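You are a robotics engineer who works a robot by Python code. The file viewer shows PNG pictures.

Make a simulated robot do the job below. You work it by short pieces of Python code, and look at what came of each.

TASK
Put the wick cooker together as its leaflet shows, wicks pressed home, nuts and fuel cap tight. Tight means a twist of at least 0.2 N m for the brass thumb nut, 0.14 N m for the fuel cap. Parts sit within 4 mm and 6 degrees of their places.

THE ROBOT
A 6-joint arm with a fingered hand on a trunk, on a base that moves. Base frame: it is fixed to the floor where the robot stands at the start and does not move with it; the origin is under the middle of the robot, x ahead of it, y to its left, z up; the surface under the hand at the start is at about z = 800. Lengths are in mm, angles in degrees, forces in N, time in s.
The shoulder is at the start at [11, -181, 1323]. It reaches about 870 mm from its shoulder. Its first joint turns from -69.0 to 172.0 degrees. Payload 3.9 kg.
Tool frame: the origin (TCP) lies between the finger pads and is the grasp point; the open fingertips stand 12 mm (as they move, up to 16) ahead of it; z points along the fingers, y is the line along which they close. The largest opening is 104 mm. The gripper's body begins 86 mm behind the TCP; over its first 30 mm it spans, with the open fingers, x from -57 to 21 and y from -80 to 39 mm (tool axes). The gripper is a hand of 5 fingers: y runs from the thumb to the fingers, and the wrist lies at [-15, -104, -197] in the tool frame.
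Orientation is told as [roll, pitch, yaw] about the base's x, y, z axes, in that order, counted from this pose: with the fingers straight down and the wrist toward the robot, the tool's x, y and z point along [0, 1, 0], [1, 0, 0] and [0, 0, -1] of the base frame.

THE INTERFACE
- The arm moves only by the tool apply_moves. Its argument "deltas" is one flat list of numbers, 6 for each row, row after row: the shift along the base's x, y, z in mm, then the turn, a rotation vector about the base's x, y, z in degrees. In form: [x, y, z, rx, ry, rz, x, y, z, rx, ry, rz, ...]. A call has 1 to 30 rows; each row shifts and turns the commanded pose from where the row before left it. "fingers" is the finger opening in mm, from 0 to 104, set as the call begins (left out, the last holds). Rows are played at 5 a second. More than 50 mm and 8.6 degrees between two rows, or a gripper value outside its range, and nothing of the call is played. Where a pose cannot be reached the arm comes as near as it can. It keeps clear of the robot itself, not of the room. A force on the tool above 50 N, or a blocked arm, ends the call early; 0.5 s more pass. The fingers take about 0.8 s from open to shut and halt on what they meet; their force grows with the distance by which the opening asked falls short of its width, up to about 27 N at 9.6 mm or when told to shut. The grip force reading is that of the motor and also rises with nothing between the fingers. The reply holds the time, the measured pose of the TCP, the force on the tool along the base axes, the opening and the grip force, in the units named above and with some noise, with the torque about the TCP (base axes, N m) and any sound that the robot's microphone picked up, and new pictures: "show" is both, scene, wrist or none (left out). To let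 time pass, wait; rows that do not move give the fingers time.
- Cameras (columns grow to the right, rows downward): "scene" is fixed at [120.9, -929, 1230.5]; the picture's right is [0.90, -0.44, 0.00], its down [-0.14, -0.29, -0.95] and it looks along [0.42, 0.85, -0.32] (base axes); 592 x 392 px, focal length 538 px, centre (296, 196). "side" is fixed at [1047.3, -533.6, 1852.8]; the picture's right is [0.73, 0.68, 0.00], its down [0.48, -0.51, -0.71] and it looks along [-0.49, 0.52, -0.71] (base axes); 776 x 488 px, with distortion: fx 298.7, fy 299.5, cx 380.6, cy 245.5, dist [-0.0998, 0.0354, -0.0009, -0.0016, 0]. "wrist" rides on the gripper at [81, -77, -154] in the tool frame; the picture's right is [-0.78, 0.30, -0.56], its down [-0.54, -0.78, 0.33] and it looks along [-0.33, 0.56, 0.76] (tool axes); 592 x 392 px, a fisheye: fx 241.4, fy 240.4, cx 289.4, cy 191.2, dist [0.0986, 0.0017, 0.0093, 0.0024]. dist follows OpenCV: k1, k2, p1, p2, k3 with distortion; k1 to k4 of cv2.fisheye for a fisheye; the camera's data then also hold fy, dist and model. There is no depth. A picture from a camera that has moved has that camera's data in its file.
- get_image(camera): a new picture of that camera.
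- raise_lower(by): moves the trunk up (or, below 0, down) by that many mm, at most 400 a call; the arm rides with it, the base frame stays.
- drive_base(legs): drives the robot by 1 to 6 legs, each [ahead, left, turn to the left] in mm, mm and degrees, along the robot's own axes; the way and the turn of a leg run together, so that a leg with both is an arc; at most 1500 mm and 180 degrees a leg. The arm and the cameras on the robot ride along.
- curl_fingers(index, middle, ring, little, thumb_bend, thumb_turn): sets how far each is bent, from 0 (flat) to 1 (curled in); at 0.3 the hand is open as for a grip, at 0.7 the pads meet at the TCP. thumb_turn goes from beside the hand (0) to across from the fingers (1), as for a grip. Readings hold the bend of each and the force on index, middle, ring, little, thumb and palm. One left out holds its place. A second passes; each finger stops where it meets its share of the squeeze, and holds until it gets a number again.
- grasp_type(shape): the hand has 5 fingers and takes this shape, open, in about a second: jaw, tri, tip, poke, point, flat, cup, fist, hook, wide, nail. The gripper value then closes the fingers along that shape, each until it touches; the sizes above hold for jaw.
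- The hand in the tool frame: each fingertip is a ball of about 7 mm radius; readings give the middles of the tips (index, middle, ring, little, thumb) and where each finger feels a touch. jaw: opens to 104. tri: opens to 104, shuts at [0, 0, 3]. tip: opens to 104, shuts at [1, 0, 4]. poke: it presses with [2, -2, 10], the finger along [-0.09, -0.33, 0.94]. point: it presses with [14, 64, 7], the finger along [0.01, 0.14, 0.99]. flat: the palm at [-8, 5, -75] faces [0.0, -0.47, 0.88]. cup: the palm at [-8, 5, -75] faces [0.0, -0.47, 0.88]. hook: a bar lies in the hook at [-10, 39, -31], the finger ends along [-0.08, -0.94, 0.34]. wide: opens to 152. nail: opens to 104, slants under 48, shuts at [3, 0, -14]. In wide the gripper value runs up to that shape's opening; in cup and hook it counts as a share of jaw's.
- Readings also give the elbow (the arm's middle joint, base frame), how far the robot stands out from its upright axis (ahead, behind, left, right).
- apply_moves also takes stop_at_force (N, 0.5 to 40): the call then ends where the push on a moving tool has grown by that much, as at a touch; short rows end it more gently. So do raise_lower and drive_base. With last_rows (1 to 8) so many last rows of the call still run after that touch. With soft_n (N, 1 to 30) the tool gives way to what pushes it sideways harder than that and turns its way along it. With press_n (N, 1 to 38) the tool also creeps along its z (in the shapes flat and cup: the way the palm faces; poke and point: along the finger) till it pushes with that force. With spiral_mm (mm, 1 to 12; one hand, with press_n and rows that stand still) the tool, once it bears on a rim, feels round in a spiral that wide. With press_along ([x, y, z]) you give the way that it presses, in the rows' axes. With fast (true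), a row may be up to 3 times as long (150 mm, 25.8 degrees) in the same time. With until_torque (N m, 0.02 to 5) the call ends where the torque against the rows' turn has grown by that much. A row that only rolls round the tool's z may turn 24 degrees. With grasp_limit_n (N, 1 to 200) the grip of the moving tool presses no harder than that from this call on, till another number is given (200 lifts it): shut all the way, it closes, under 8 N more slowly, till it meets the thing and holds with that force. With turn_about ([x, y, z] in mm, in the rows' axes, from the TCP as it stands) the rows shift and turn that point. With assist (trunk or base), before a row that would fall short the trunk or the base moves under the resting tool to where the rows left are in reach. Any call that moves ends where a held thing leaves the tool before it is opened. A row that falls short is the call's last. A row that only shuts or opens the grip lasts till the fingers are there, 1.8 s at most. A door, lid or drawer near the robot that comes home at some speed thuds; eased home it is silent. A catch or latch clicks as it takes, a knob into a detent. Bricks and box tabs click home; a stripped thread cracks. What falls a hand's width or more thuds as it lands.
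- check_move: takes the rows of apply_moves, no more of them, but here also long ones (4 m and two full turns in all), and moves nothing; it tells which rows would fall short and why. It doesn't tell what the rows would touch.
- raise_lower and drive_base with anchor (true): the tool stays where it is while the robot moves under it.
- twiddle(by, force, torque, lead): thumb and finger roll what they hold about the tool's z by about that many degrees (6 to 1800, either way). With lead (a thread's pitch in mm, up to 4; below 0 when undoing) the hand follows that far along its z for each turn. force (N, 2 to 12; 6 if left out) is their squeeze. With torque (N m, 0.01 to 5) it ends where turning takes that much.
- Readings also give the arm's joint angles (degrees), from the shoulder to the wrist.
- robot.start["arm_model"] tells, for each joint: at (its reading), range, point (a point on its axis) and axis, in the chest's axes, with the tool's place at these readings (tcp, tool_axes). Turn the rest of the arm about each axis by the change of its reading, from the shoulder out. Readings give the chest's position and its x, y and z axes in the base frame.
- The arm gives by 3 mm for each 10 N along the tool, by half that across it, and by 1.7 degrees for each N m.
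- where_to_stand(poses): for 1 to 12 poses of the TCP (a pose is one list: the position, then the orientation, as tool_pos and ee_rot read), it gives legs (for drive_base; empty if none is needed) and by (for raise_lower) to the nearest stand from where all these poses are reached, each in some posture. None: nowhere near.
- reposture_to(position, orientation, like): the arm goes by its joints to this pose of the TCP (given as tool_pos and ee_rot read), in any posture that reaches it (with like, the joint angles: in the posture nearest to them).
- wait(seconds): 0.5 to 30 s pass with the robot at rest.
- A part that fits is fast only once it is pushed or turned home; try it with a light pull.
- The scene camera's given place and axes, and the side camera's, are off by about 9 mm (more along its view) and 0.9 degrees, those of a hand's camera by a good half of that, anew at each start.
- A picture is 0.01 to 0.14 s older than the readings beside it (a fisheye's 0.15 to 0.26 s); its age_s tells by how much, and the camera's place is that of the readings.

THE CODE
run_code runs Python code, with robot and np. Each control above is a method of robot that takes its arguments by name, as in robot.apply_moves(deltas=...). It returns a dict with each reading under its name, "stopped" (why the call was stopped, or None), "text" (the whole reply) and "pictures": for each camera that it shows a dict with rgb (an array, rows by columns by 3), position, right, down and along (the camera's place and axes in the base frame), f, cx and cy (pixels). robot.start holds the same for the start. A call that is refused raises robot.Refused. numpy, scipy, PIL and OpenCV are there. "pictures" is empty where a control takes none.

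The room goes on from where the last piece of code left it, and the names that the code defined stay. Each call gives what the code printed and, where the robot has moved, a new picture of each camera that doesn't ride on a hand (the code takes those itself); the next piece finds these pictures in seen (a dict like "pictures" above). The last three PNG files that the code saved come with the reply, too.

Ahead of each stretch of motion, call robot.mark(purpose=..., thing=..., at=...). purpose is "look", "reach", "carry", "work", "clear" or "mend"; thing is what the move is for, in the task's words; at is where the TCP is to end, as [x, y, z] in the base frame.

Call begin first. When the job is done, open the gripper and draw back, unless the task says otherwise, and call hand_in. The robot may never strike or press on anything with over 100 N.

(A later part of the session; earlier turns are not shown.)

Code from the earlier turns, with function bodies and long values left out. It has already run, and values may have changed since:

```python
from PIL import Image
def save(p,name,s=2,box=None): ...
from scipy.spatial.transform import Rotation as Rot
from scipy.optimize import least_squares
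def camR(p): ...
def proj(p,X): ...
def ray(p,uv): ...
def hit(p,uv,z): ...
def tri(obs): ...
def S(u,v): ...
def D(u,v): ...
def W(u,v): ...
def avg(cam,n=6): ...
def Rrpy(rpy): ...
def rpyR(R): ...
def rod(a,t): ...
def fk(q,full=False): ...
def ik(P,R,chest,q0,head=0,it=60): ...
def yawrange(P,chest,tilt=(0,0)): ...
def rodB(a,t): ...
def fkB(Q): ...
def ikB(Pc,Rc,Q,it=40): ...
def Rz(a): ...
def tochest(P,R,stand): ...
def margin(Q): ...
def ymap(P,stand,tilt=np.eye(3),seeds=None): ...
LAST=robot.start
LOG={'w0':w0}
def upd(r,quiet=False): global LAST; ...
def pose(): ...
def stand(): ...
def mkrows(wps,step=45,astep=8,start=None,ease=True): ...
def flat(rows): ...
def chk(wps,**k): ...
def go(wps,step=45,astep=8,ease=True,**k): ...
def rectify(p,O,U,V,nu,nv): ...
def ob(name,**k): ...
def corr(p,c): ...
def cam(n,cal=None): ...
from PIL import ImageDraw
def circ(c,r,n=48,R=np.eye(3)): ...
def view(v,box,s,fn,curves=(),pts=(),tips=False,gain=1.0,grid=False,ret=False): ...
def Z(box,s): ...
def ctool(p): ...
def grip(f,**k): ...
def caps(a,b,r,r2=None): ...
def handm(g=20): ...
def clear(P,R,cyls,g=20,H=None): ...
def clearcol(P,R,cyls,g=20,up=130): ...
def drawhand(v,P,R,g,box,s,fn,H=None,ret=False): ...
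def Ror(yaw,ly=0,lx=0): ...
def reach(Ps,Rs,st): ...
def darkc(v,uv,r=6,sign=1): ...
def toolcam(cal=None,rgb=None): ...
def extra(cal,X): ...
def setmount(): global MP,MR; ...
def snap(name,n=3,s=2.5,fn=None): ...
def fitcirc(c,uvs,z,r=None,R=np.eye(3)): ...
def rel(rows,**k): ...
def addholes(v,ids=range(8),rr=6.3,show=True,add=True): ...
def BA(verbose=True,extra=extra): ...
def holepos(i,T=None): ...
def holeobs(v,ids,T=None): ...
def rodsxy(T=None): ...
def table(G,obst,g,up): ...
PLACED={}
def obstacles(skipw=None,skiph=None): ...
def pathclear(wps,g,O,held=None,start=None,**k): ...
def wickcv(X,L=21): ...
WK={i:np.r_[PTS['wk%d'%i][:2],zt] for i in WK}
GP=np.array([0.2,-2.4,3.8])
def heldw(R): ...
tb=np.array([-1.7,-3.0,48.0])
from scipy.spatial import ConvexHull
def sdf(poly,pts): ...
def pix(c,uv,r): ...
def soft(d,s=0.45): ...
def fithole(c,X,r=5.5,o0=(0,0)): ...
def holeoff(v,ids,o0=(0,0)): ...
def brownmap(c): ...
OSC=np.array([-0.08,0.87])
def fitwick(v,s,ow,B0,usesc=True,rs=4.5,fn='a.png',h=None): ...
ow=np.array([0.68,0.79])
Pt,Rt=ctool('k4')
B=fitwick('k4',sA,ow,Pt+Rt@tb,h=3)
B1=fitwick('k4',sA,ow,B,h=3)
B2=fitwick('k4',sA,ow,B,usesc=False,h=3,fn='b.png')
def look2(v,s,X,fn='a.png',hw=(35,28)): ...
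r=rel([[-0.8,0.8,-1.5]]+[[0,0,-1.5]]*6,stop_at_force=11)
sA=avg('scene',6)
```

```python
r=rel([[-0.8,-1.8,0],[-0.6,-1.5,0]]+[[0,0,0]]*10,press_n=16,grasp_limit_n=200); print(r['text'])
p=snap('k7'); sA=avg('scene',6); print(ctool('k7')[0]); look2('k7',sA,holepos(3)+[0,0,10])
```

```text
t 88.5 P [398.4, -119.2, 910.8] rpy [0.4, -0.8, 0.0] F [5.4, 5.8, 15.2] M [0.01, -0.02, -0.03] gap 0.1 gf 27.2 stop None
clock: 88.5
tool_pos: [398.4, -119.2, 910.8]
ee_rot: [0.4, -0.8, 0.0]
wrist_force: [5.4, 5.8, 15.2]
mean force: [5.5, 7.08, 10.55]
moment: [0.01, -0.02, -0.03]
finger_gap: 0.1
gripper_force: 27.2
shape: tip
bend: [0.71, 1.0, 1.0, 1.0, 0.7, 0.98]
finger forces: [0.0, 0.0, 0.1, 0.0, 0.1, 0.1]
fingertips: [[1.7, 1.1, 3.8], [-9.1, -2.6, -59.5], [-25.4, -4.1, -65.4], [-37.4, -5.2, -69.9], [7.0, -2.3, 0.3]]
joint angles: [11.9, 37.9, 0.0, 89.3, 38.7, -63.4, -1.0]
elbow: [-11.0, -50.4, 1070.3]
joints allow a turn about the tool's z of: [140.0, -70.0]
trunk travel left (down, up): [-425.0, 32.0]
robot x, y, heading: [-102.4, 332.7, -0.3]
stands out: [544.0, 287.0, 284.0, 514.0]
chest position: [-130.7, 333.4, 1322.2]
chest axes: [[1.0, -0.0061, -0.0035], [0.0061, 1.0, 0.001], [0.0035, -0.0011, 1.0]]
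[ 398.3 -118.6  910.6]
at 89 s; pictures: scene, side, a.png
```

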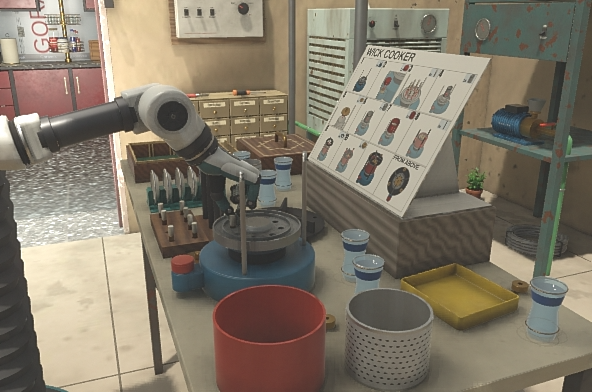

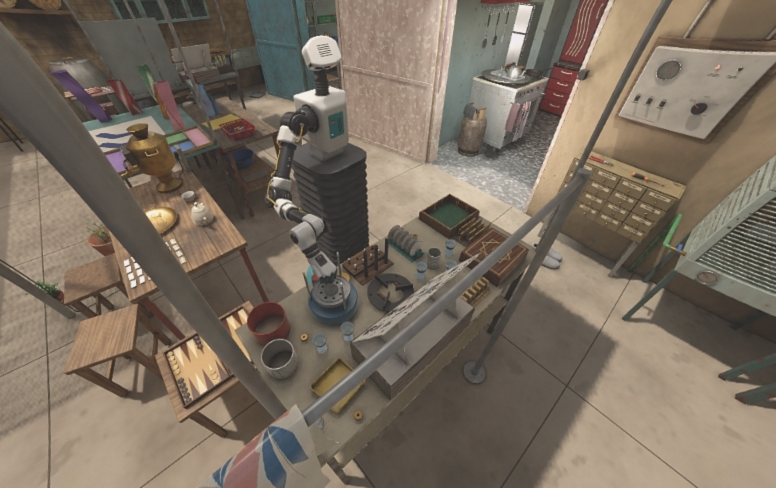

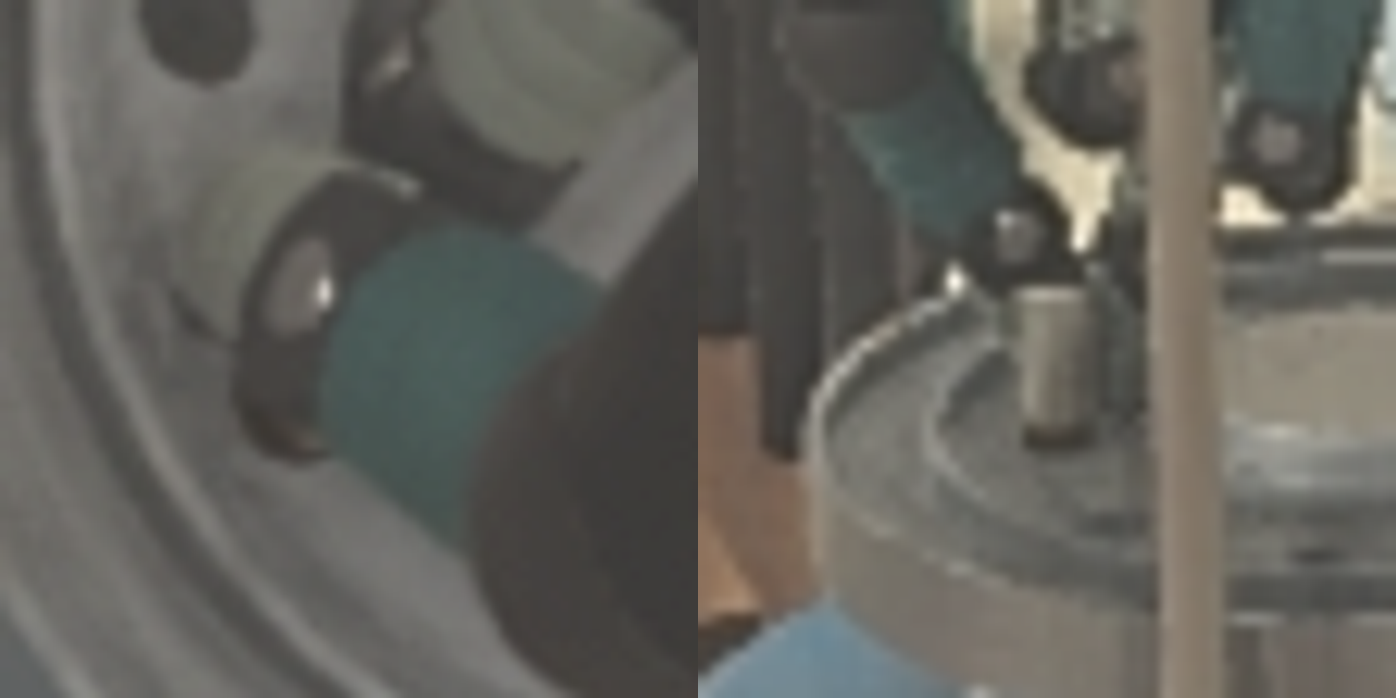

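```python
holeoff(sA,[0,4,7]); holeoff('k7',[1,2]); holeoff('k6',[1,2]); holeoff('k5',[1,2])
robot.mark(purpose='mend',thing='wick',at=[393,-120,924])
P,R=pose(); R=Ror(0); T=holepos(3)+[0,0,19]-R@GP; print(T)
go([(P+[-1,2,8],R),(T+[0,1,1],R),(T,R)],step=8,fingers=26)
p=snap('k8'); sA=avg('scene',6); print(ctool('k8')[0],LAST['fingertips']); look2('k8',sA,holepos(3)+[0,0,10])
holeoff('k8',[1,2]); holeoff(sA,[0,4,7])
```

```text
holes {0: ((0.0, 0.89), 0.13), 4: ((-0.75, 0.89), 0.31), 7: ((-0.31, 1.05), 0.13)}
  holes {1: ((0.21, 1.26), 0.05), 2: ((0.15, 1.25), 0.07)}
  holes {1: ((-0.54, 0.17), 0.05), 2: ((-0.61, 0.29), 0.06)}
  holes {1: ((-0.79, 1.23), 0.05), 2: ((-0.77, 1.31), 0.06)}
[ 393.1 -120.4  924.4]
t 90.0 P [387.5, -119.0, 918.0] rpy [0.0, 0.7, 0.5] F [-1.9, 4.5, 3.9] M [-0.02, -0.04, 0.14] gap 27.4 gf 9.9 stop None
[ 386.2 -121.1  918. ] [[0.4, 19.1, 3.7], [-9.2, -3.3, -47.1], [-24.9, -7.0, -55.4], [-36.6, -7.9, -61.7], [-0.8, -20.8, 2.4]]
  holes {1: ((1.47, 2.4), 0.05), 2: ((1.68, 2.63), 0.06)}
  holes {0: ((-0.01, 0.87), 0.12), 4: ((-0.54, 1.0), 0.23), 7: ((-0.27, 1.03), 0.12)}
at 90 s; pictures: scene, side, a.png
```

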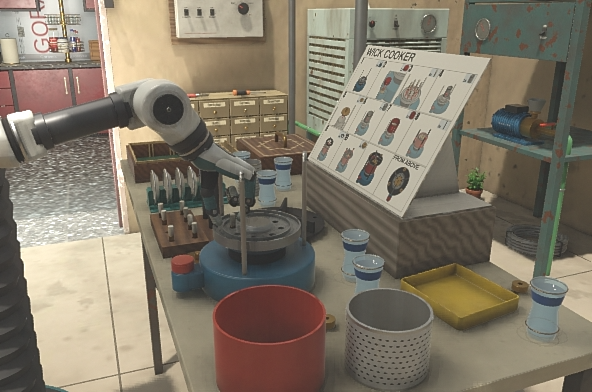

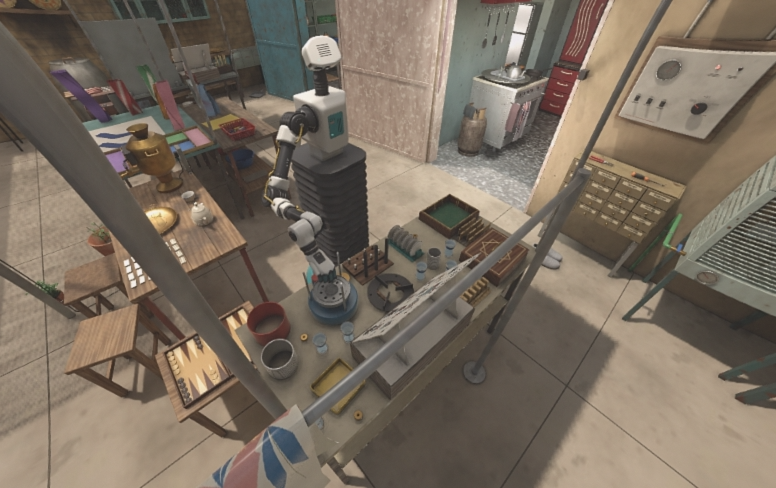

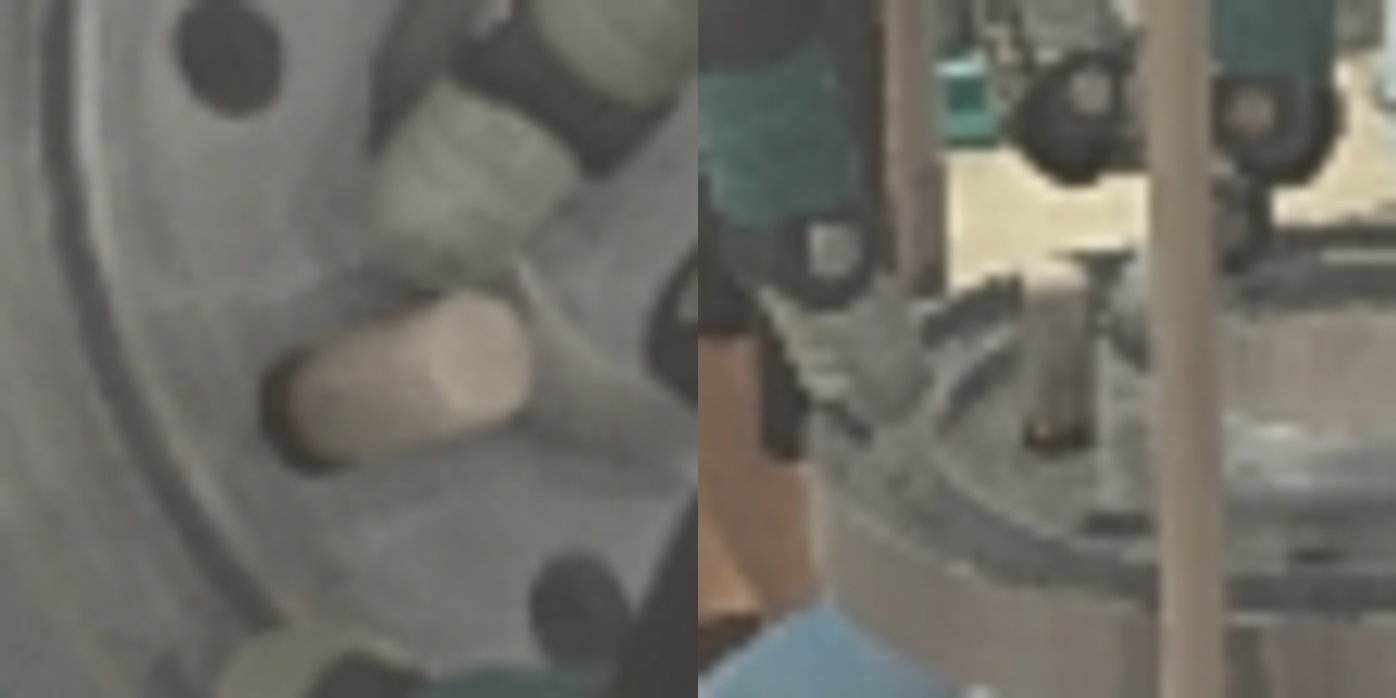

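```python
r=rel([[1.5,-0.3,5],[3.8,-0.4,2.3],[0,0,0]])
p=snap('k9'); sA=avg('scene',6); print(ctool('k9')[0],LAST['fingertips'])
o=holeoff('k9',[1,2]); Pt,Rt=ctool('k9')
view('k9',(245,205,315,275),12,'a.png',wickcv(holepos(3)+[0,0,24],22.5)+[circ(holepos(i),5.5) for i in range(8)],tips=True,gain=1.4)
view(sA,(220,200,250,235),22,'b.png',wickcv(holepos(3)+[0,0,24],22.5),gain=1.4)
```

```text
t 91.0 P [392.8, -122.7, 922.7] rpy [-0.1, 0.9, 0.3] F [-1.3, 0.8, 3.2] M [0.03, -0.07, 0.06] gap 28.0 gf 0.1 stop None
[ 392.6 -124.1  923.9] [[-0.1, 21.0, 3.9], [-9.2, -3.3, -47.1], [-25.5, -7.2, -54.8], [-36.6, -7.9, -61.7], [-0.3, -21.1, 3.8]]
  holes {1: ((1.51, 0.59), 0.05), 2: ((1.77, 0.6), 0.06)}
at 91 s; pictures: scene, side, a.png, b.png
```

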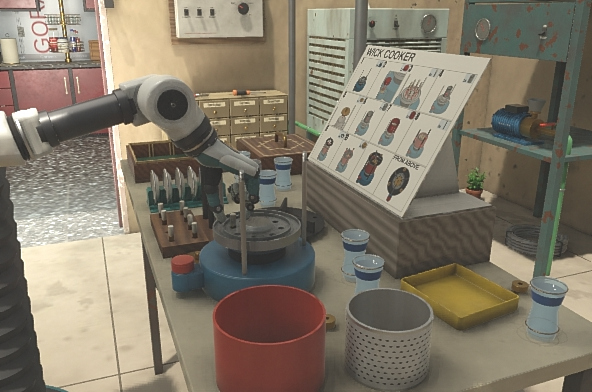

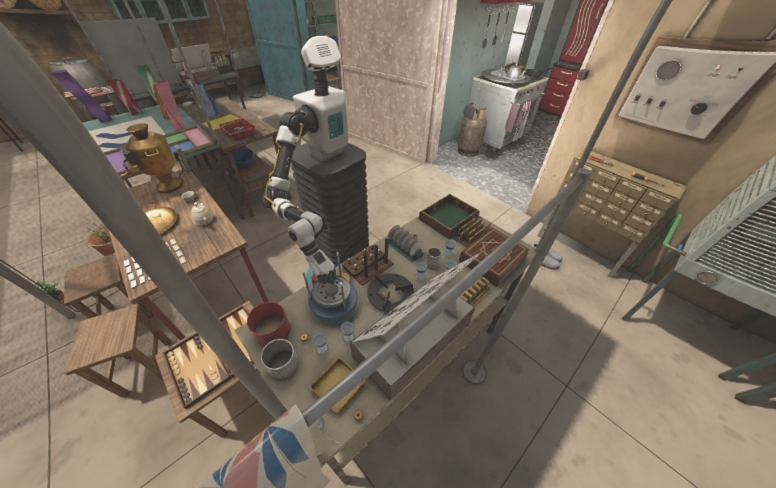

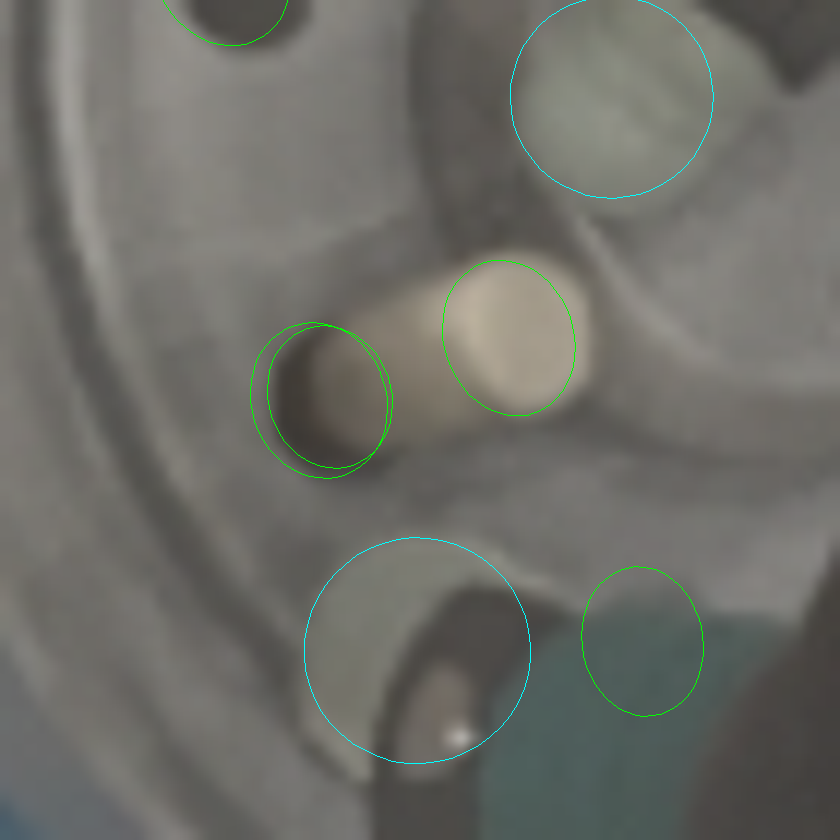

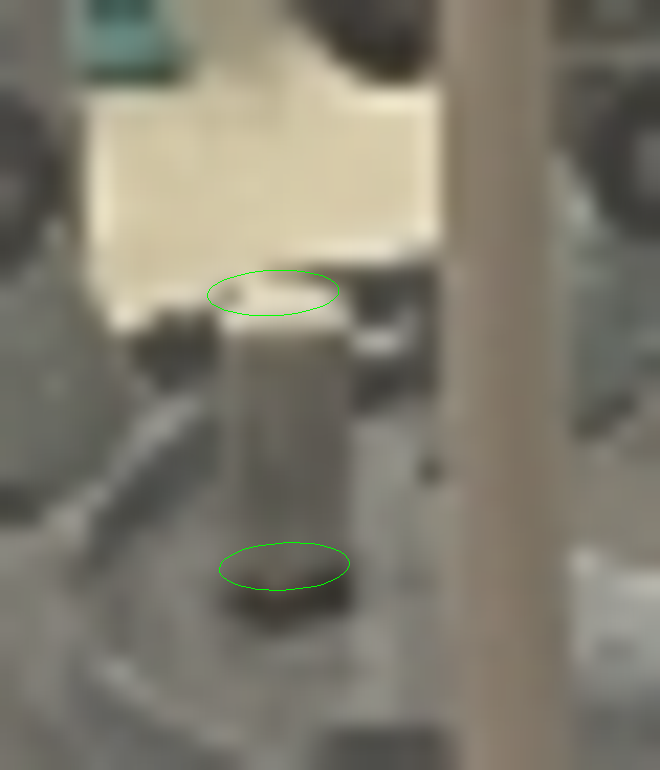

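```python
uv=Z((245,205),12)(521,331)
t=hit(toolcam(),uv,-2.8); print('wick top in tool',t)
P,R=pose(); Rn=Ror(0)
d=R@(t+[0,0,4.0])-Rn@np.array([0.4,-2.0,3.8])+[0,0,0.9]; print(d)
rv=Rot.from_matrix(Rn@R.T).as_rotvec(degrees=True)
r=rel([list(d)+list(rv),[0,0,0]])
p=snap('k10'); view('k10',(245,205,315,275),12,'a.png',[],tips=True,gain=1.4); print(LAST['fingertips'],ctool('k10')[0])
c=toolcam(rgb=LOG['k10']['rgb']); print((proj(c,[0.4,-2.0,-0.2])[0]+.5-[245,205])*12-.5)
```

```text
wick top in tool [ 3.8 -1.6 -2.8]
[0.3 3.4 3.5]
t 91.8 P [392.5, -120.7, 925.8] rpy [-0.4, 0.4, -0.4] F [0.5, -1.0, -0.2] M [0.01, 0.0, -0.02] gap 26.6 gf 0.1 stop None
[[-0.3, 22.3, 4.5], [-9.2, -3.3, -47.1], [-25.5, -7.2, -54.8], [-36.6, -7.9, -61.7], [-0.3, -21.1, 3.8]] [ 392.8 -119.9  924.7]
[538.2 369.6]
at 92 s; pictures: scene, side, a.png
```

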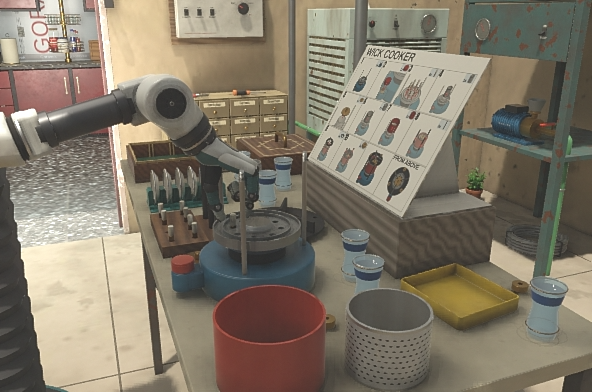

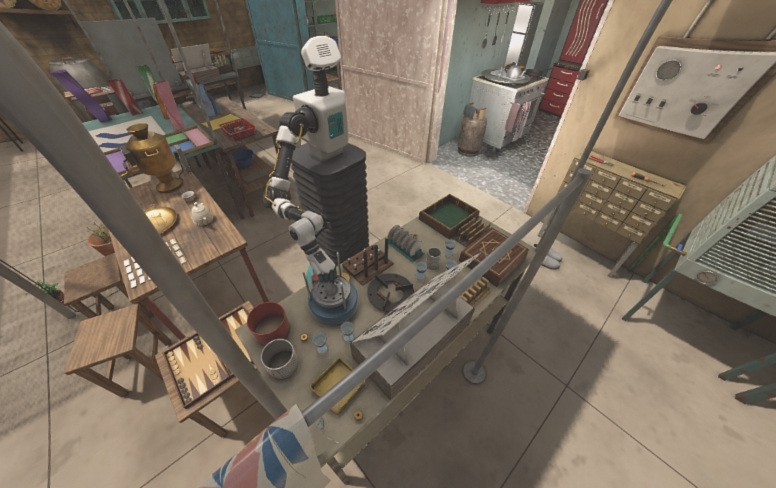

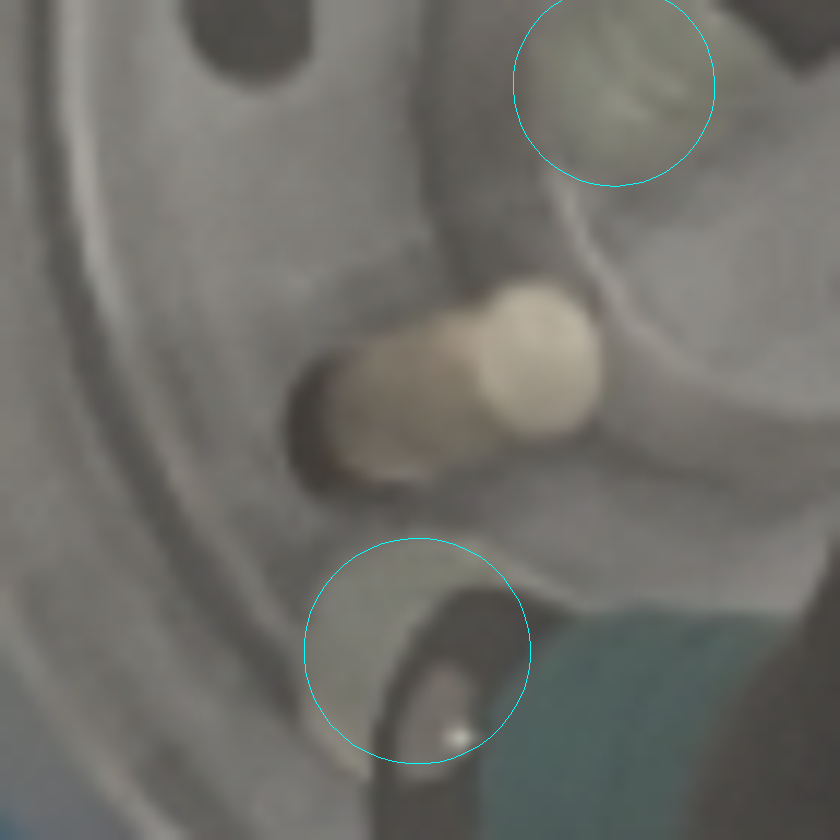

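```python
r=grip(0,grasp_limit_n=22); print(r['fingertips'],r['finger forces'],r.get('touch'))
```

```text
t 94.2 P [392.0, -119.6, 925.8] rpy [-0.4, 0.2, -0.4] F [1.0, 0.6, 1.6] M [0.01, -0.05, -0.01] gap 2.9 gf 22.1 stop None
[[1.8, 5.7, 4.0], [-8.6, -3.0, -57.6], [-25.3, -6.0, -64.4], [-37.6, -5.7, -70.0], [0.3, -12.6, 2.1]] [21.7, 0.0, 0.0, 0.1, 21.4, 0.1] [[0.9, 2.8, 3.5], None, None, None, [0.2, -7.4, 2.0]]
at 94 s; pictures: scene, side
```

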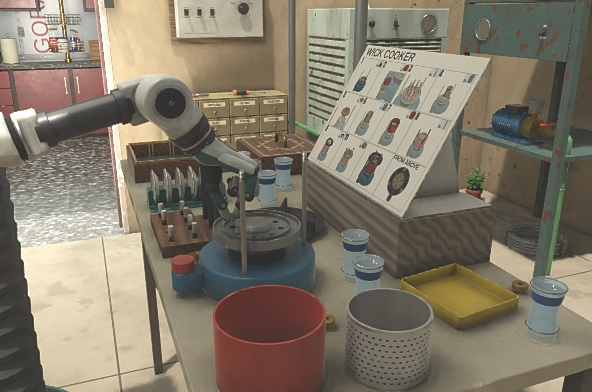

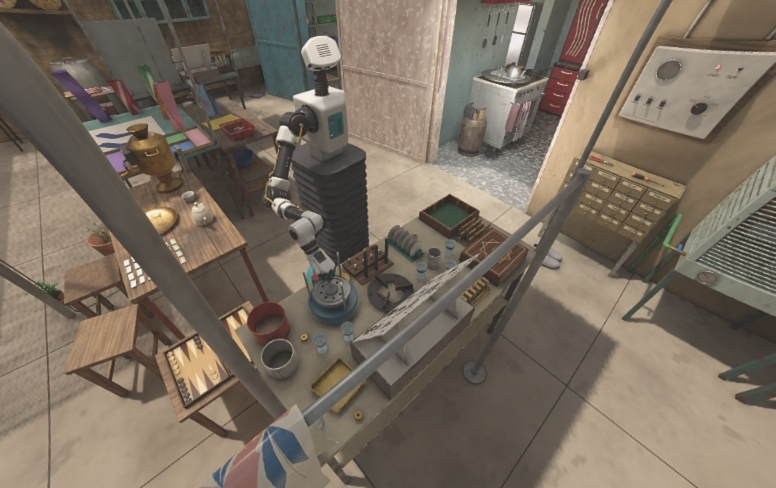

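```python
robot.mark(purpose='work',thing='wick',at=[392,-120,922])
r=rel([[0,0,-1.5]]*10+[[0,0,0]]*2,stop_at_force=19); print(r['text'])
p=snap('k11'); sA=avg('scene',6); print(ctool('k11')[0])
view(sA,(220,200,250,235),22,'b.png',wickcv(holepos(3)+[0,0,24],22.5),gain=1.4); look2('k11',sA,holepos(3)+[0,0,10])
```

```text
t 96.9 P [394.1, -118.5, 923.2] rpy [-0.6, -0.6, -0.1] F [-1.7, 1.5, 5.9] M [0.02, -0.02, 0.04] gap 2.7 gf 21.2 stop stopped in row 11: the force on the tool changed by as much as was asked; the commanded pose now lies on the row's line, as far along as the tool got
clock: 96.9
tool_pos: [394.1, -118.5, 923.2]
ee_rot: [-0.6, -0.6, -0.1]
wrist_force: [-1.7, 1.5, 5.9]
moment: [0.02, -0.02, 0.04]
finger_gap: 2.7
gripper_force: 21.2
shape: tip
bend: [0.7, 1.0, 1.0, 1.0, 0.66, 1.0]
finger forces: [21.6, 0.0, 0.1, 0.0, 23.4, 0.1]
fingertips: [[1.0, 6.7, 3.3], [-8.9, -1.8, -58.3], [-25.0, -5.5, -66.2], [-37.4, -4.8, -70.2], [0.3, -12.7, 2.7]]
touch: [[-0.7, 2.2, 4.3], -, -, -, [-0.1, -7.7, 3.0]]
joint angles: [11.2, 39.0, 0.0, 92.3, 37.9, -65.1, 1.1]
elbow: [-13.6, -53.4, 1075.1]
joints allow a turn about the tool's z of: [150.0, -80.0]
trunk travel left (down, up): [-425.0, 32.0]
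robot x, y, heading: [-102.5, 332.7, -0.4]
stands out: [540.0, 287.0, 284.0, 513.0]
chest position: [-131.5, 332.8, 1321.4]
chest axes: [[1.0, -0.0061, -0.0029], [0.0061, 1.0, 0.0027], [0.0029, -0.0027, 1.0]]
heard: snap
stopped in row 11: the force on the tool changed by as much as was asked; the commanded pose now lies on the row's line, as far along as the tool got
[ 394.7 -119.6  924.5]
at 97 s; pictures: scene, side, b.png, a.png
```

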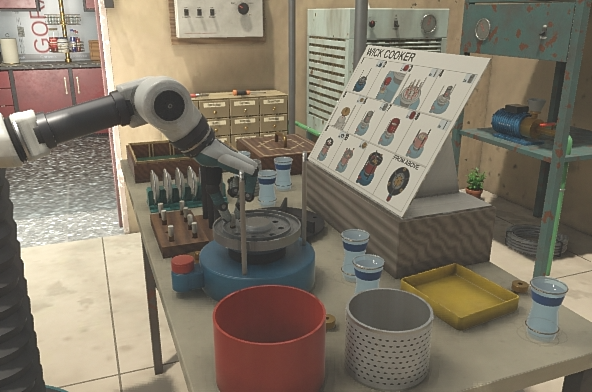

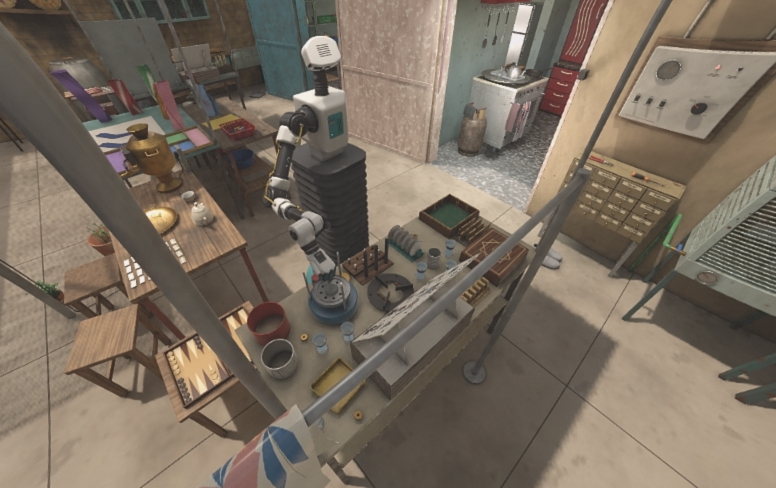

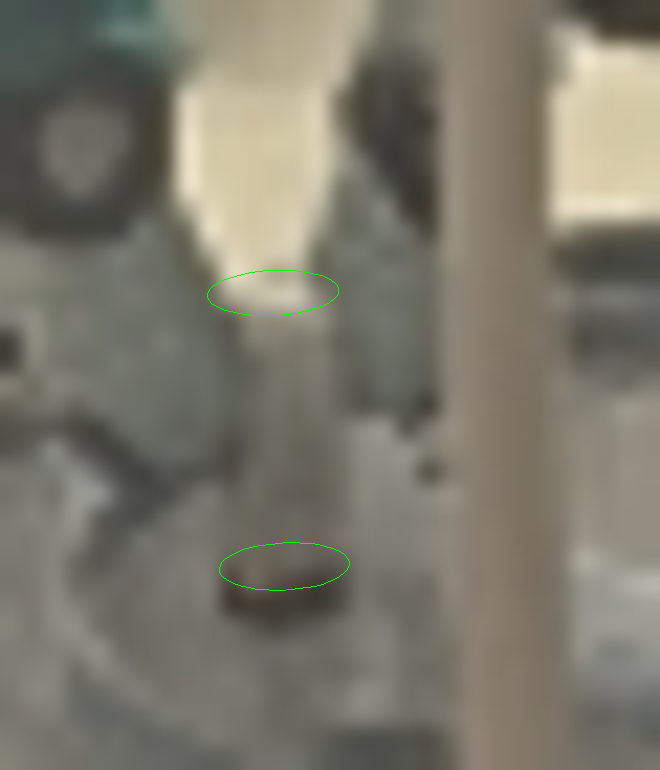

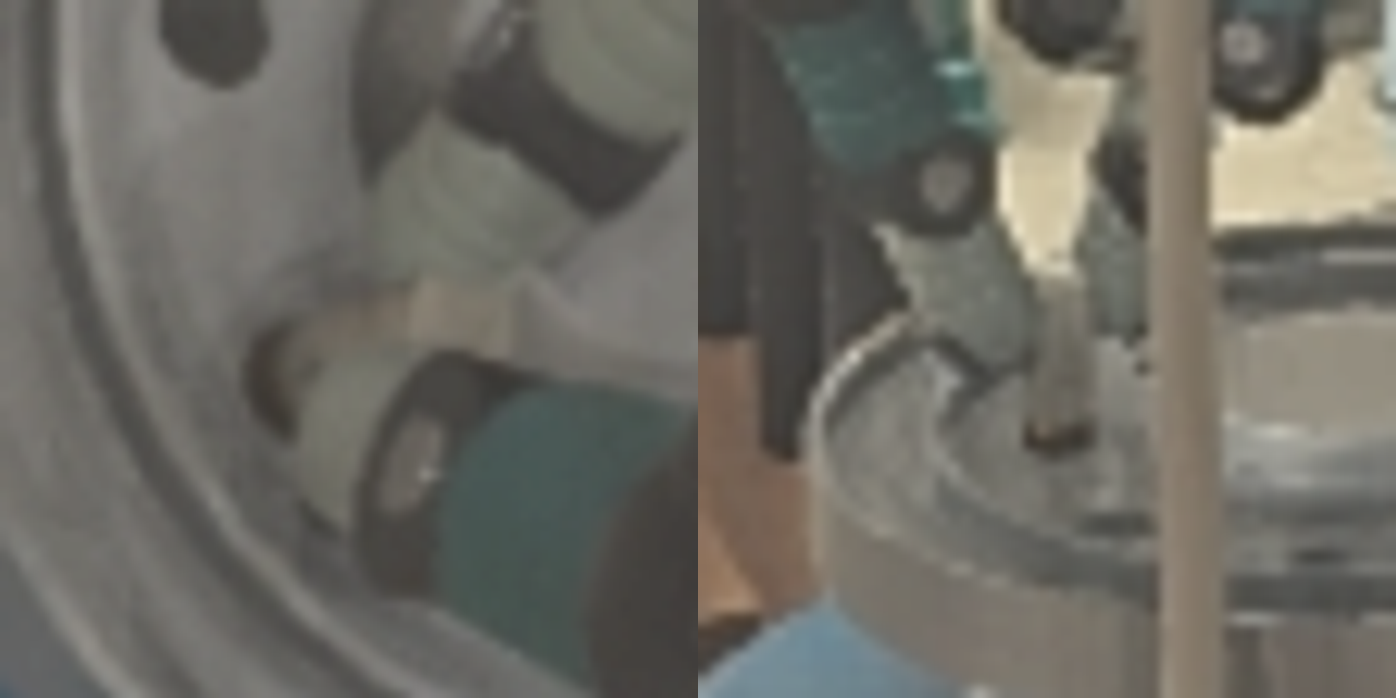

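```python
r=rel([[0,0,2.5],[0,0,2.5],[0,0,0],[0,0,0]]); print(r.get('mean force'),r.get('heard'),r['fingertips'],r['finger forces'])
```

```text
t 97.7 P [393.8, -119.3, 923.8] rpy [-0.6, -0.5, -0.1] F [-1.2, 1.6, 0.9] M [-0.01, -0.01, 0.0] gap 2.5 gf 21.7 stop None
[-1.89, 1.36, -0.11] None [[1.0, 6.7, 3.3], [-8.9, -1.8, -58.3], [-25.0, -5.5, -66.2], [-37.4, -4.8, -70.2], [0.3, -12.7, 2.7]] [19.9, 0.0, 0.0, 0.1, 22.3, 0.0]
at 98 s; pictures: scene, side
```

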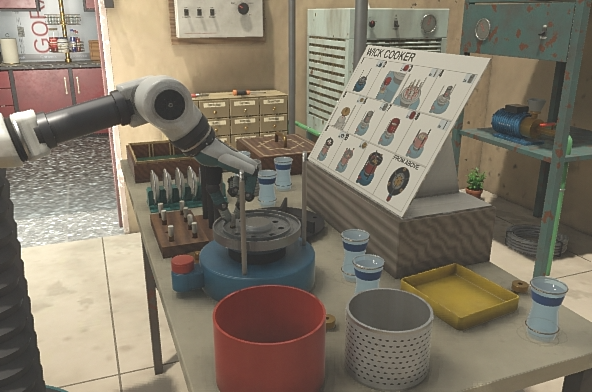

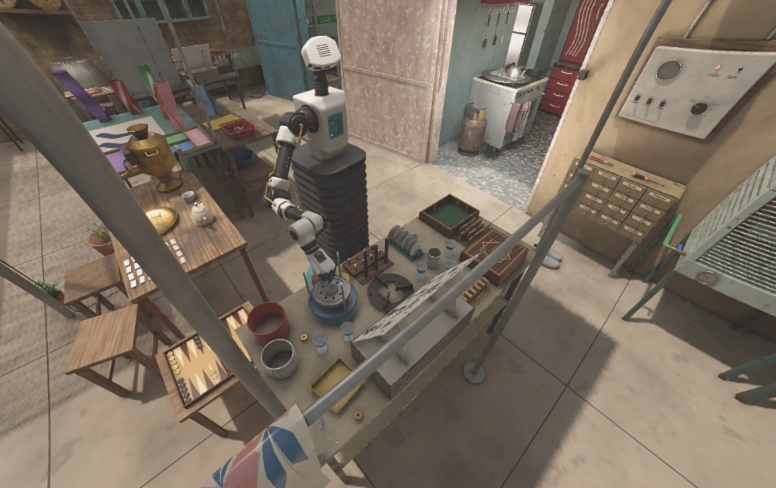

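```python
r=rel([[0,0,3],[0,0,0],[0,0,0]]); print(r.get('mean force'),r.get('heard'),r['fingertips'],r['finger forces'])
```

```text
t 98.8 P [394.7, -119.9, 928.9] rpy [-0.6, -0.6, -0.1] F [-0.1, 0.0, -0.3] M [-0.04, 0.01, -0.01] gap 3.0 gf 10.1 stop None
[-0.34, 0.16, -0.27] pop [[1.7, 6.6, 3.8], [-8.9, -1.8, -58.3], [-25.0, -5.5, -66.2], [-37.4, -5.1, -71.3], [-1.5, -13.3, 2.6]] [10.5, 0.0, 0.0, 0.0, 11.0, 0.0]
at 99 s; pictures: scene, side
```

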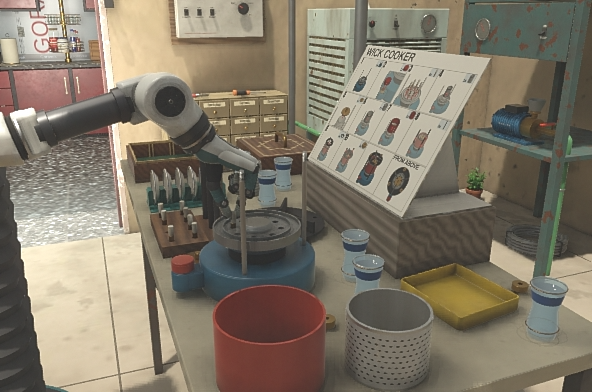

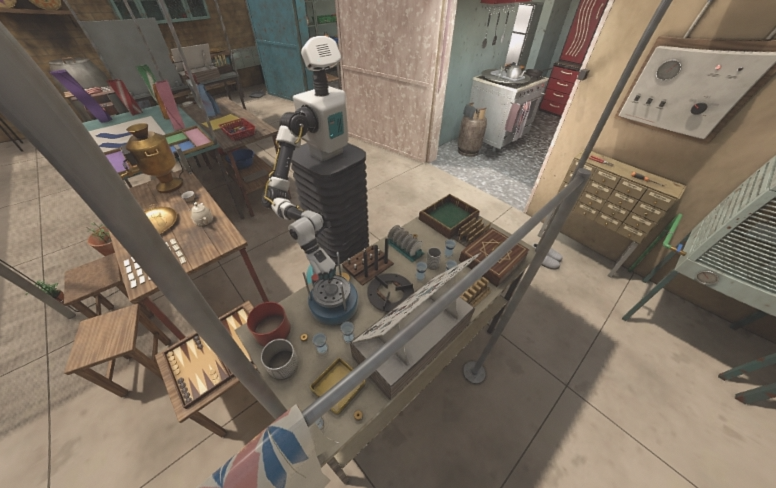

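```python
robot.mark(purpose='mend',thing='wick',at=[393,-120,923])
r=rel([[-0.3,0,7],[-0.3,0,7]]); print(r.get('heard'))
r=rel([[-0.2,-0.1,-5]]*3+[[-0.1,-0.05,-2]]*13+[[0,0,0]]*2,stop_at_force=24); print(r.get('heard'),r['fingertips'],r['finger forces'],r.get('touch'))
p=snap('k12'); sA=avg('scene',6); print(ctool('k12')[0])
view(sA,(220,200,250,235),22,'b.png',wickcv(holepos(3)+[0,0,24],22.5),gain=1.4); look2('k12',sA,holepos(3)+[0,0,10])
```

```text
t 99.5 P [394.6, -120.4, 942.5] rpy [-0.6, -0.7, -0.1] F [0.0, 0.1, -0.5] M [-0.03, 0.0, 0.0] gap 5.3 gf 10.0 stop None
None
t 103.0 P [393.6, -117.9, 923.1] rpy [-0.4, -1.5, 0.1] F [-2.5, 2.0, 5.2] M [-0.02, 0.03, -0.02] gap 3.6 gf 21.6 stop stopped in row 15: the force on the tool changed by as much as was asked; the commanded pose now lies on the row's line, as far along as the tool got
snap [[1.5, 5.6, 3.7], [-8.9, -1.8, -58.3], [-25.4, -3.9, -66.2], [-37.4, -5.1, -71.3], [0.0, -12.9, 2.1]] [18.6, 0.0, 0.0, 0.0, 23.0, 0.0] [[0.1, 2.0, 3.7], None, None, None, [-0.6, -7.5, 2.5]]
[ 394.3 -119.3  923.5]
at 103 s; pictures: scene, side, b.png, a.png
```

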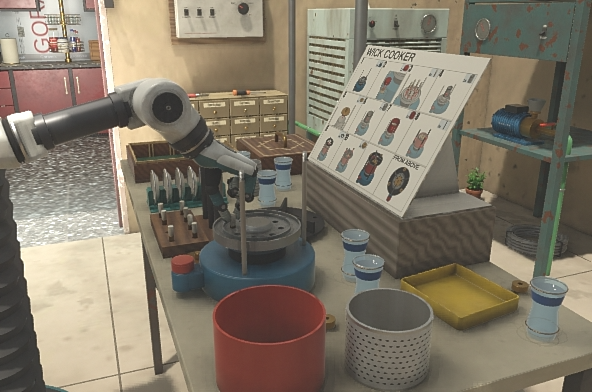

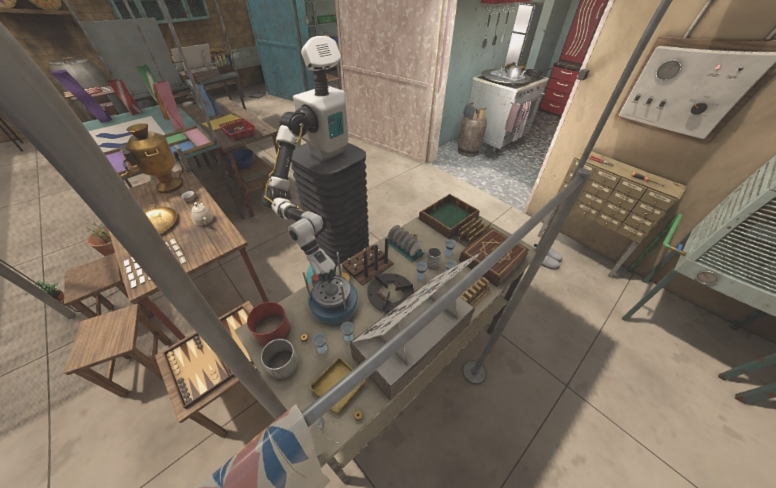

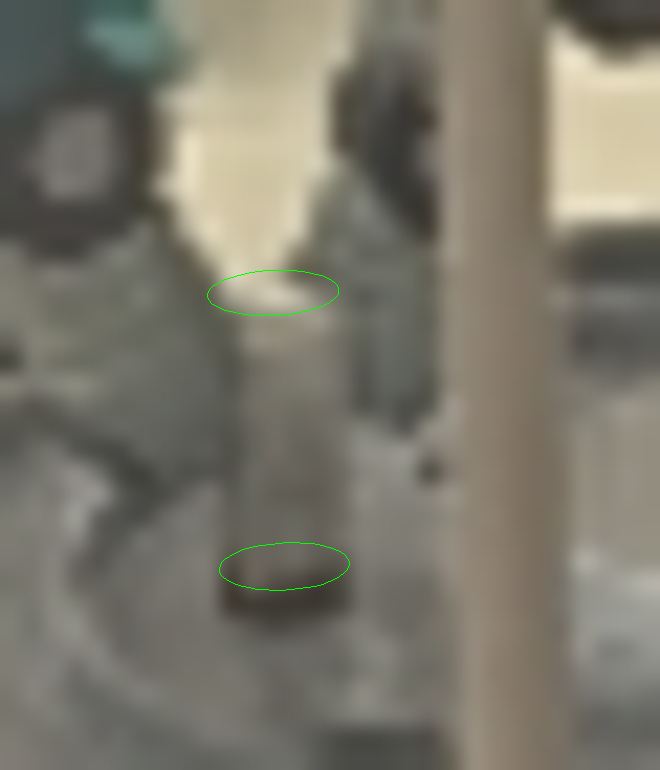

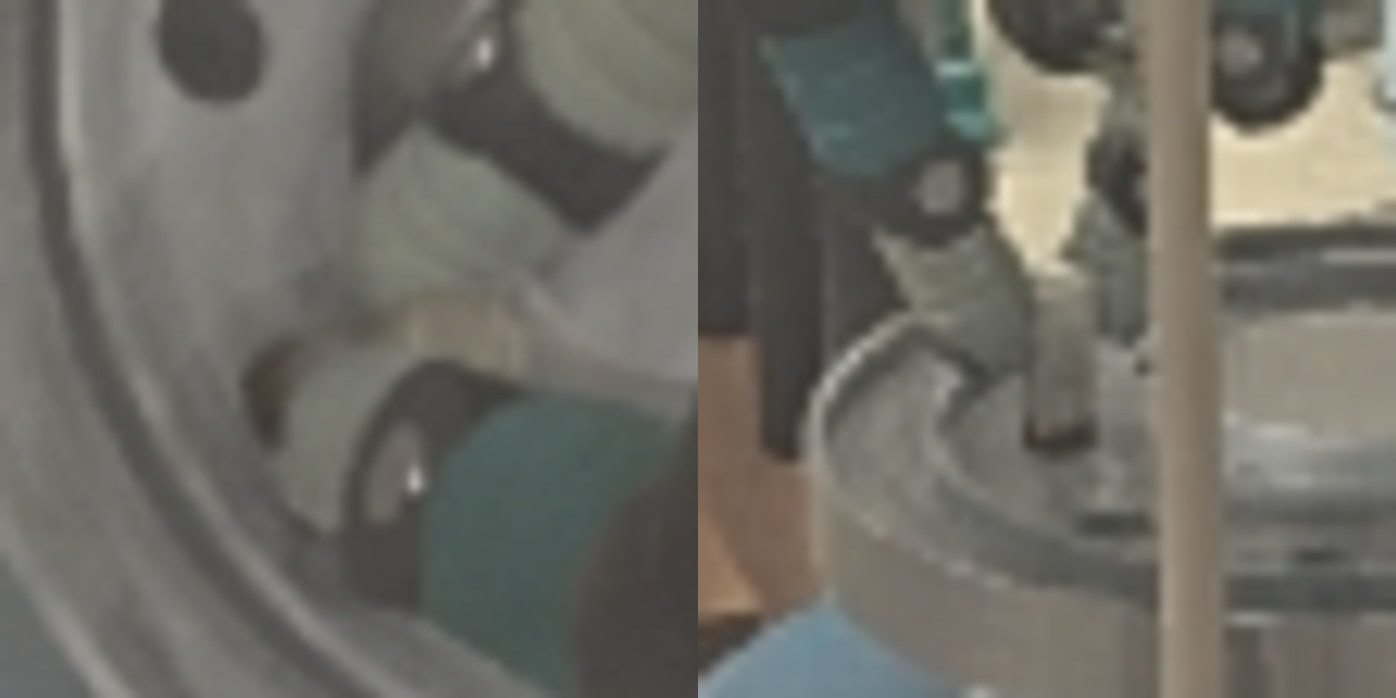

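```python
robot.mark(purpose='work',thing='wick',at=[393,-119,925])
r=rel([[-0.5,0,3],[0,0,0],[0,0,0],[0,0,0]]); print(r.get('mean force'),r.get('heard'))
for k in range(5):
    if r.get('heard') or r['mean force'][2]<-1.2: break
    r=rel([[0,0,0.9],[0,0,0],[0,0,0],[0,0,0]]); print(r.get('mean force'),r.get('heard'))
```

```text
t 103.9 P [393.7, -118.0, 923.4] rpy [-0.4, -1.4, 0.0] F [-3.4, 3.2, 3.3] M [0.05, 0.03, 0.0] gap 3.6 gf 22.5 stop None
[-3.8, 3.42, 2.66] None
t 104.8 P [393.7, -118.1, 923.5] rpy [-0.3, -1.4, 0.0] F [-2.6, 4.1, 0.8] M [0.01, -0.02, -0.02] gap 3.4 gf 22.1 stop None
[-3.11, 3.96, 1.26] None
t 105.7 P [395.9, -119.0, 923.6] rpy [-0.3, -1.3, 0.0] F [-3.2, 3.9, -0.4] M [0.02, -0.02, -0.02] gap 3.4 gf 22.3 stop None
[-2.72, 3.94, -0.91] None
t 106.6 P [395.9, -118.9, 923.8] rpy [-0.3, -1.3, 0.0] F [-2.1, 4.5, -1.9] M [-0.03, -0.04, -0.03] gap 3.2 gf 21.6 stop None
[-2.43, 3.65, -2.08] None
at 107 s; pictures: scene, side
```

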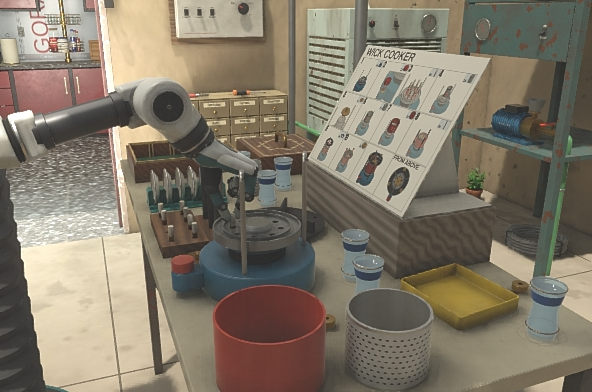

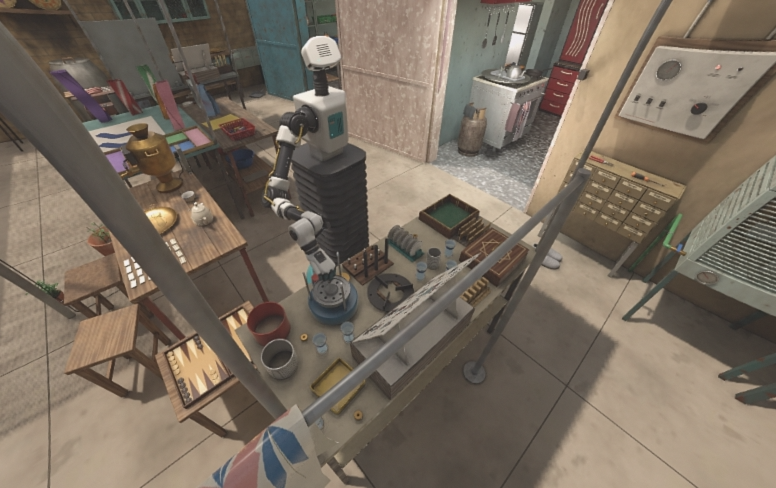

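```python
from math import comb
from scipy.optimize import minimize
PLACED[3]=True
def clearB(Ps,Rs,O,H,boxes=()):
    X=np.einsum('nij,mj->nmi',Rs,H[:,:3])+Ps[:,None]; O=np.array(O)
    dr=np.maximum(np.hypot(X[...,None,0]-O[:,0],X[...,None,1]-O[:,1])-O[:,3],-20); dz=X[...,None,2]-O[:,2]
    d=np.where((dr>0)&(dz>0),np.hypot(dr,dz),np.maximum(dr,dz))
    return (d.min(2)-H[:,3]).min(1)
def bez(C,t):
    n=len(C)-1; return sum(comb(n,i)*(t**i*(1-t)**(n-i))[:,None]*C[i] for i in range(n+1))
def curve(x,P0,R0_,P1,R1,n):
    t=np.linspace(0,1,n); C=np.array([P0,P0+[x[0],x[1],abs(x[2])+10],x[3:6],x[6:9],P1+[x[9],x[10],abs(x[11])+10],P1])
    f=bez(np.array([[0],[0],[x[12]],[x[13]],[1],[1.]]),t)[:,0]
    rv=Rot.from_matrix(R1@R0_.T).as_rotvec(); Rs=Rot.from_rotvec(f[:,None]*rv).as_matrix()@R0_
    return bez(C,t),Rs
def plan(P1,R1,g,O,held=None,start=None,want=20,inits=None,st=None,seed=0,H=None):
    P0,R0_=start or pose(); P1=np.array(P1,float); st=st or stand()
    H=handm(g)[::4] if H is None else H
    if held is not None: H=np.r_[H,held]
    e=clearB(np.array([P0,P1]),np.array([R0_,R1]),O,H); rng=np.random.default_rng(seed); out=[]
    def cost(x,full=False):
        Ps,Rs=curve(x,P0,R0_,P1,R1,36); c=clearB(Ps,Rs,O,H)
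        d0=np.linalg.norm(Ps-P0,axis=1); d1=np.linalg.norm(Ps-P1,axis=1)
        need=np.minimum(want,np.minimum(e[0]+0.3*d0,e[1]+0.3*d1))
        L=np.linalg.norm(np.diff(Ps,axis=0),axis=1).sum(); v=np.maximum(need-c,0)
        if full: return L,v.max(),c,Ps,Rs
        return L+12*v.sum()+10*v.max()+0.05*np.linalg.norm(np.diff(Ps,3,axis=0),axis=1).sum()*36+40*((x[12]-.3)**2+(x[13]-.7)**2)
    if inits is None:
        zt=max(P0[2],P1[2]); inits=[([P0[0]-30,P0[1]*.6+P1[1]*.4,zt+30],[300,P1[1]*.8+P0[1]*.2,zt+30]),([*(P0[:2]*.7+P1[:2]*.3),1110],[*(P0[:2]*.3+P1[:2]*.7),1110]),([280,P0[1],zt+30],[P1[0]-30,P0[1]*.4+P1[1]*.6,zt+30])]
    for a,b in inits:
        x=np.r_[0,0,40,a,b,0,0,40,.3,.7]; sc_=np.r_[[10,10,25],[30]*6,[10,10,25],.12,.12]; cx=cost(x); s=1.
        for it in range(500):
            y=x+s*sc_*rng.normal(size=14)*(rng.random(14)<0.4); cy=cost(y)
            if cy<cx: x,cx=y,cy; s=min(s*1.25,1.5)
            else: s=max(s*0.97,0.12)
        L,v,c,Ps,Rs=cost(x,True); m=reach(Ps,Rs,st)[0].min(); out.append((cx+(1000 if m<2 else 0),x,L,v,m,c))
    cx,x,L,v,m,c=min(out,key=lambda o:o[0]); Ps,Rs=curve(x,P0,R0_,P1,R1,200)
    print('plan: length %.0f shortfall %.1f reach margin %.0f zmax %.0f'%(L,v,m,Ps[:,2].max()),np.round(c[::3]).astype(int))
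    return dict(Ps=Ps,Rs=Rs,ok=(v<4 and m>=2))
def torows(pl,step=40,astep=7.5,pre=None):
    Ps,Rs=pl['Ps'],pl['Rs']; ds=np.maximum(np.linalg.norm(np.diff(Ps,axis=0),axis=1)/step,np.degrees(Rot.from_matrix(Rs[1:]@Rs[:-1].transpose(0,2,1)).magnitude())/astep)
    s=np.r_[0,np.cumsum(ds)]; n=int(np.ceil(s[-1]+1.4)); w_=np.ones(n); w_[0]=0.55; w_[-1]=0.35
    if n>3: w_[-2]=0.7
    ss=np.r_[0,np.cumsum(w_)/w_.sum()*s[-1]]; k=np.interp(ss,s,np.arange(len(s)))
    P=np.array([np.interp(k,np.arange(len(s)),Ps[:,j]) for j in range(3)]).T; Rr=Rs[np.round(k).astype(int)]
    return np.c_[np.diff(P,axis=0),Rot.from_matrix(Rr[1:]@Rr[:-1].transpose(0,2,1)).as_rotvec(degrees=True)]
def run(pl,pre=(),step=40,**k):
    rows=[list(r)+[0]*(6-len(r)) for r in pre]+list(torows(pl,step)); assert len(rows)<=30,len(rows)
    t=robot.check_move(deltas=flat(rows))['text'].split('\n')[0]
    if not t.startswith('every row'): print('NOT RUN:',t); return None
    return upd(robot.apply_moves(deltas=flat(rows),**k))
GP=np.array([0.3,-2.6,3.6])
def hoverw(w_,R): return WK[w_]-[0,0,5]-R@GP+[0,0,26]
import time; t0=time.time()
P,R=pose(); Rp=Ror(12)
pl=plan(hoverw(4,Rp),Rp,24,obstacles(),start=(P+[0,0,18],R)); print(time.time()-t0, pl['Ps'][::25])
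```

```text
plan: length 364 shortfall 0.0 reach margin 10 zmax 955 [16 21 22 20 21 25 21 42 32 28 28 23]
9.017704010009766 [[ 395.9 -118.9  941.8]
 [ 366.4 -110.5  955.2]
 [ 336.2  -95.7  948.5]
 [ 321.   -62.8  937.6]
 [ 321.8  -12.1  928.1]
 [ 331.4   48.7  919.2]
 [ 340.2  108.4  907.9]
 [ 341.7  155.8  893.3]]
at 107 s; pictures: none, as the robot has not moved
```

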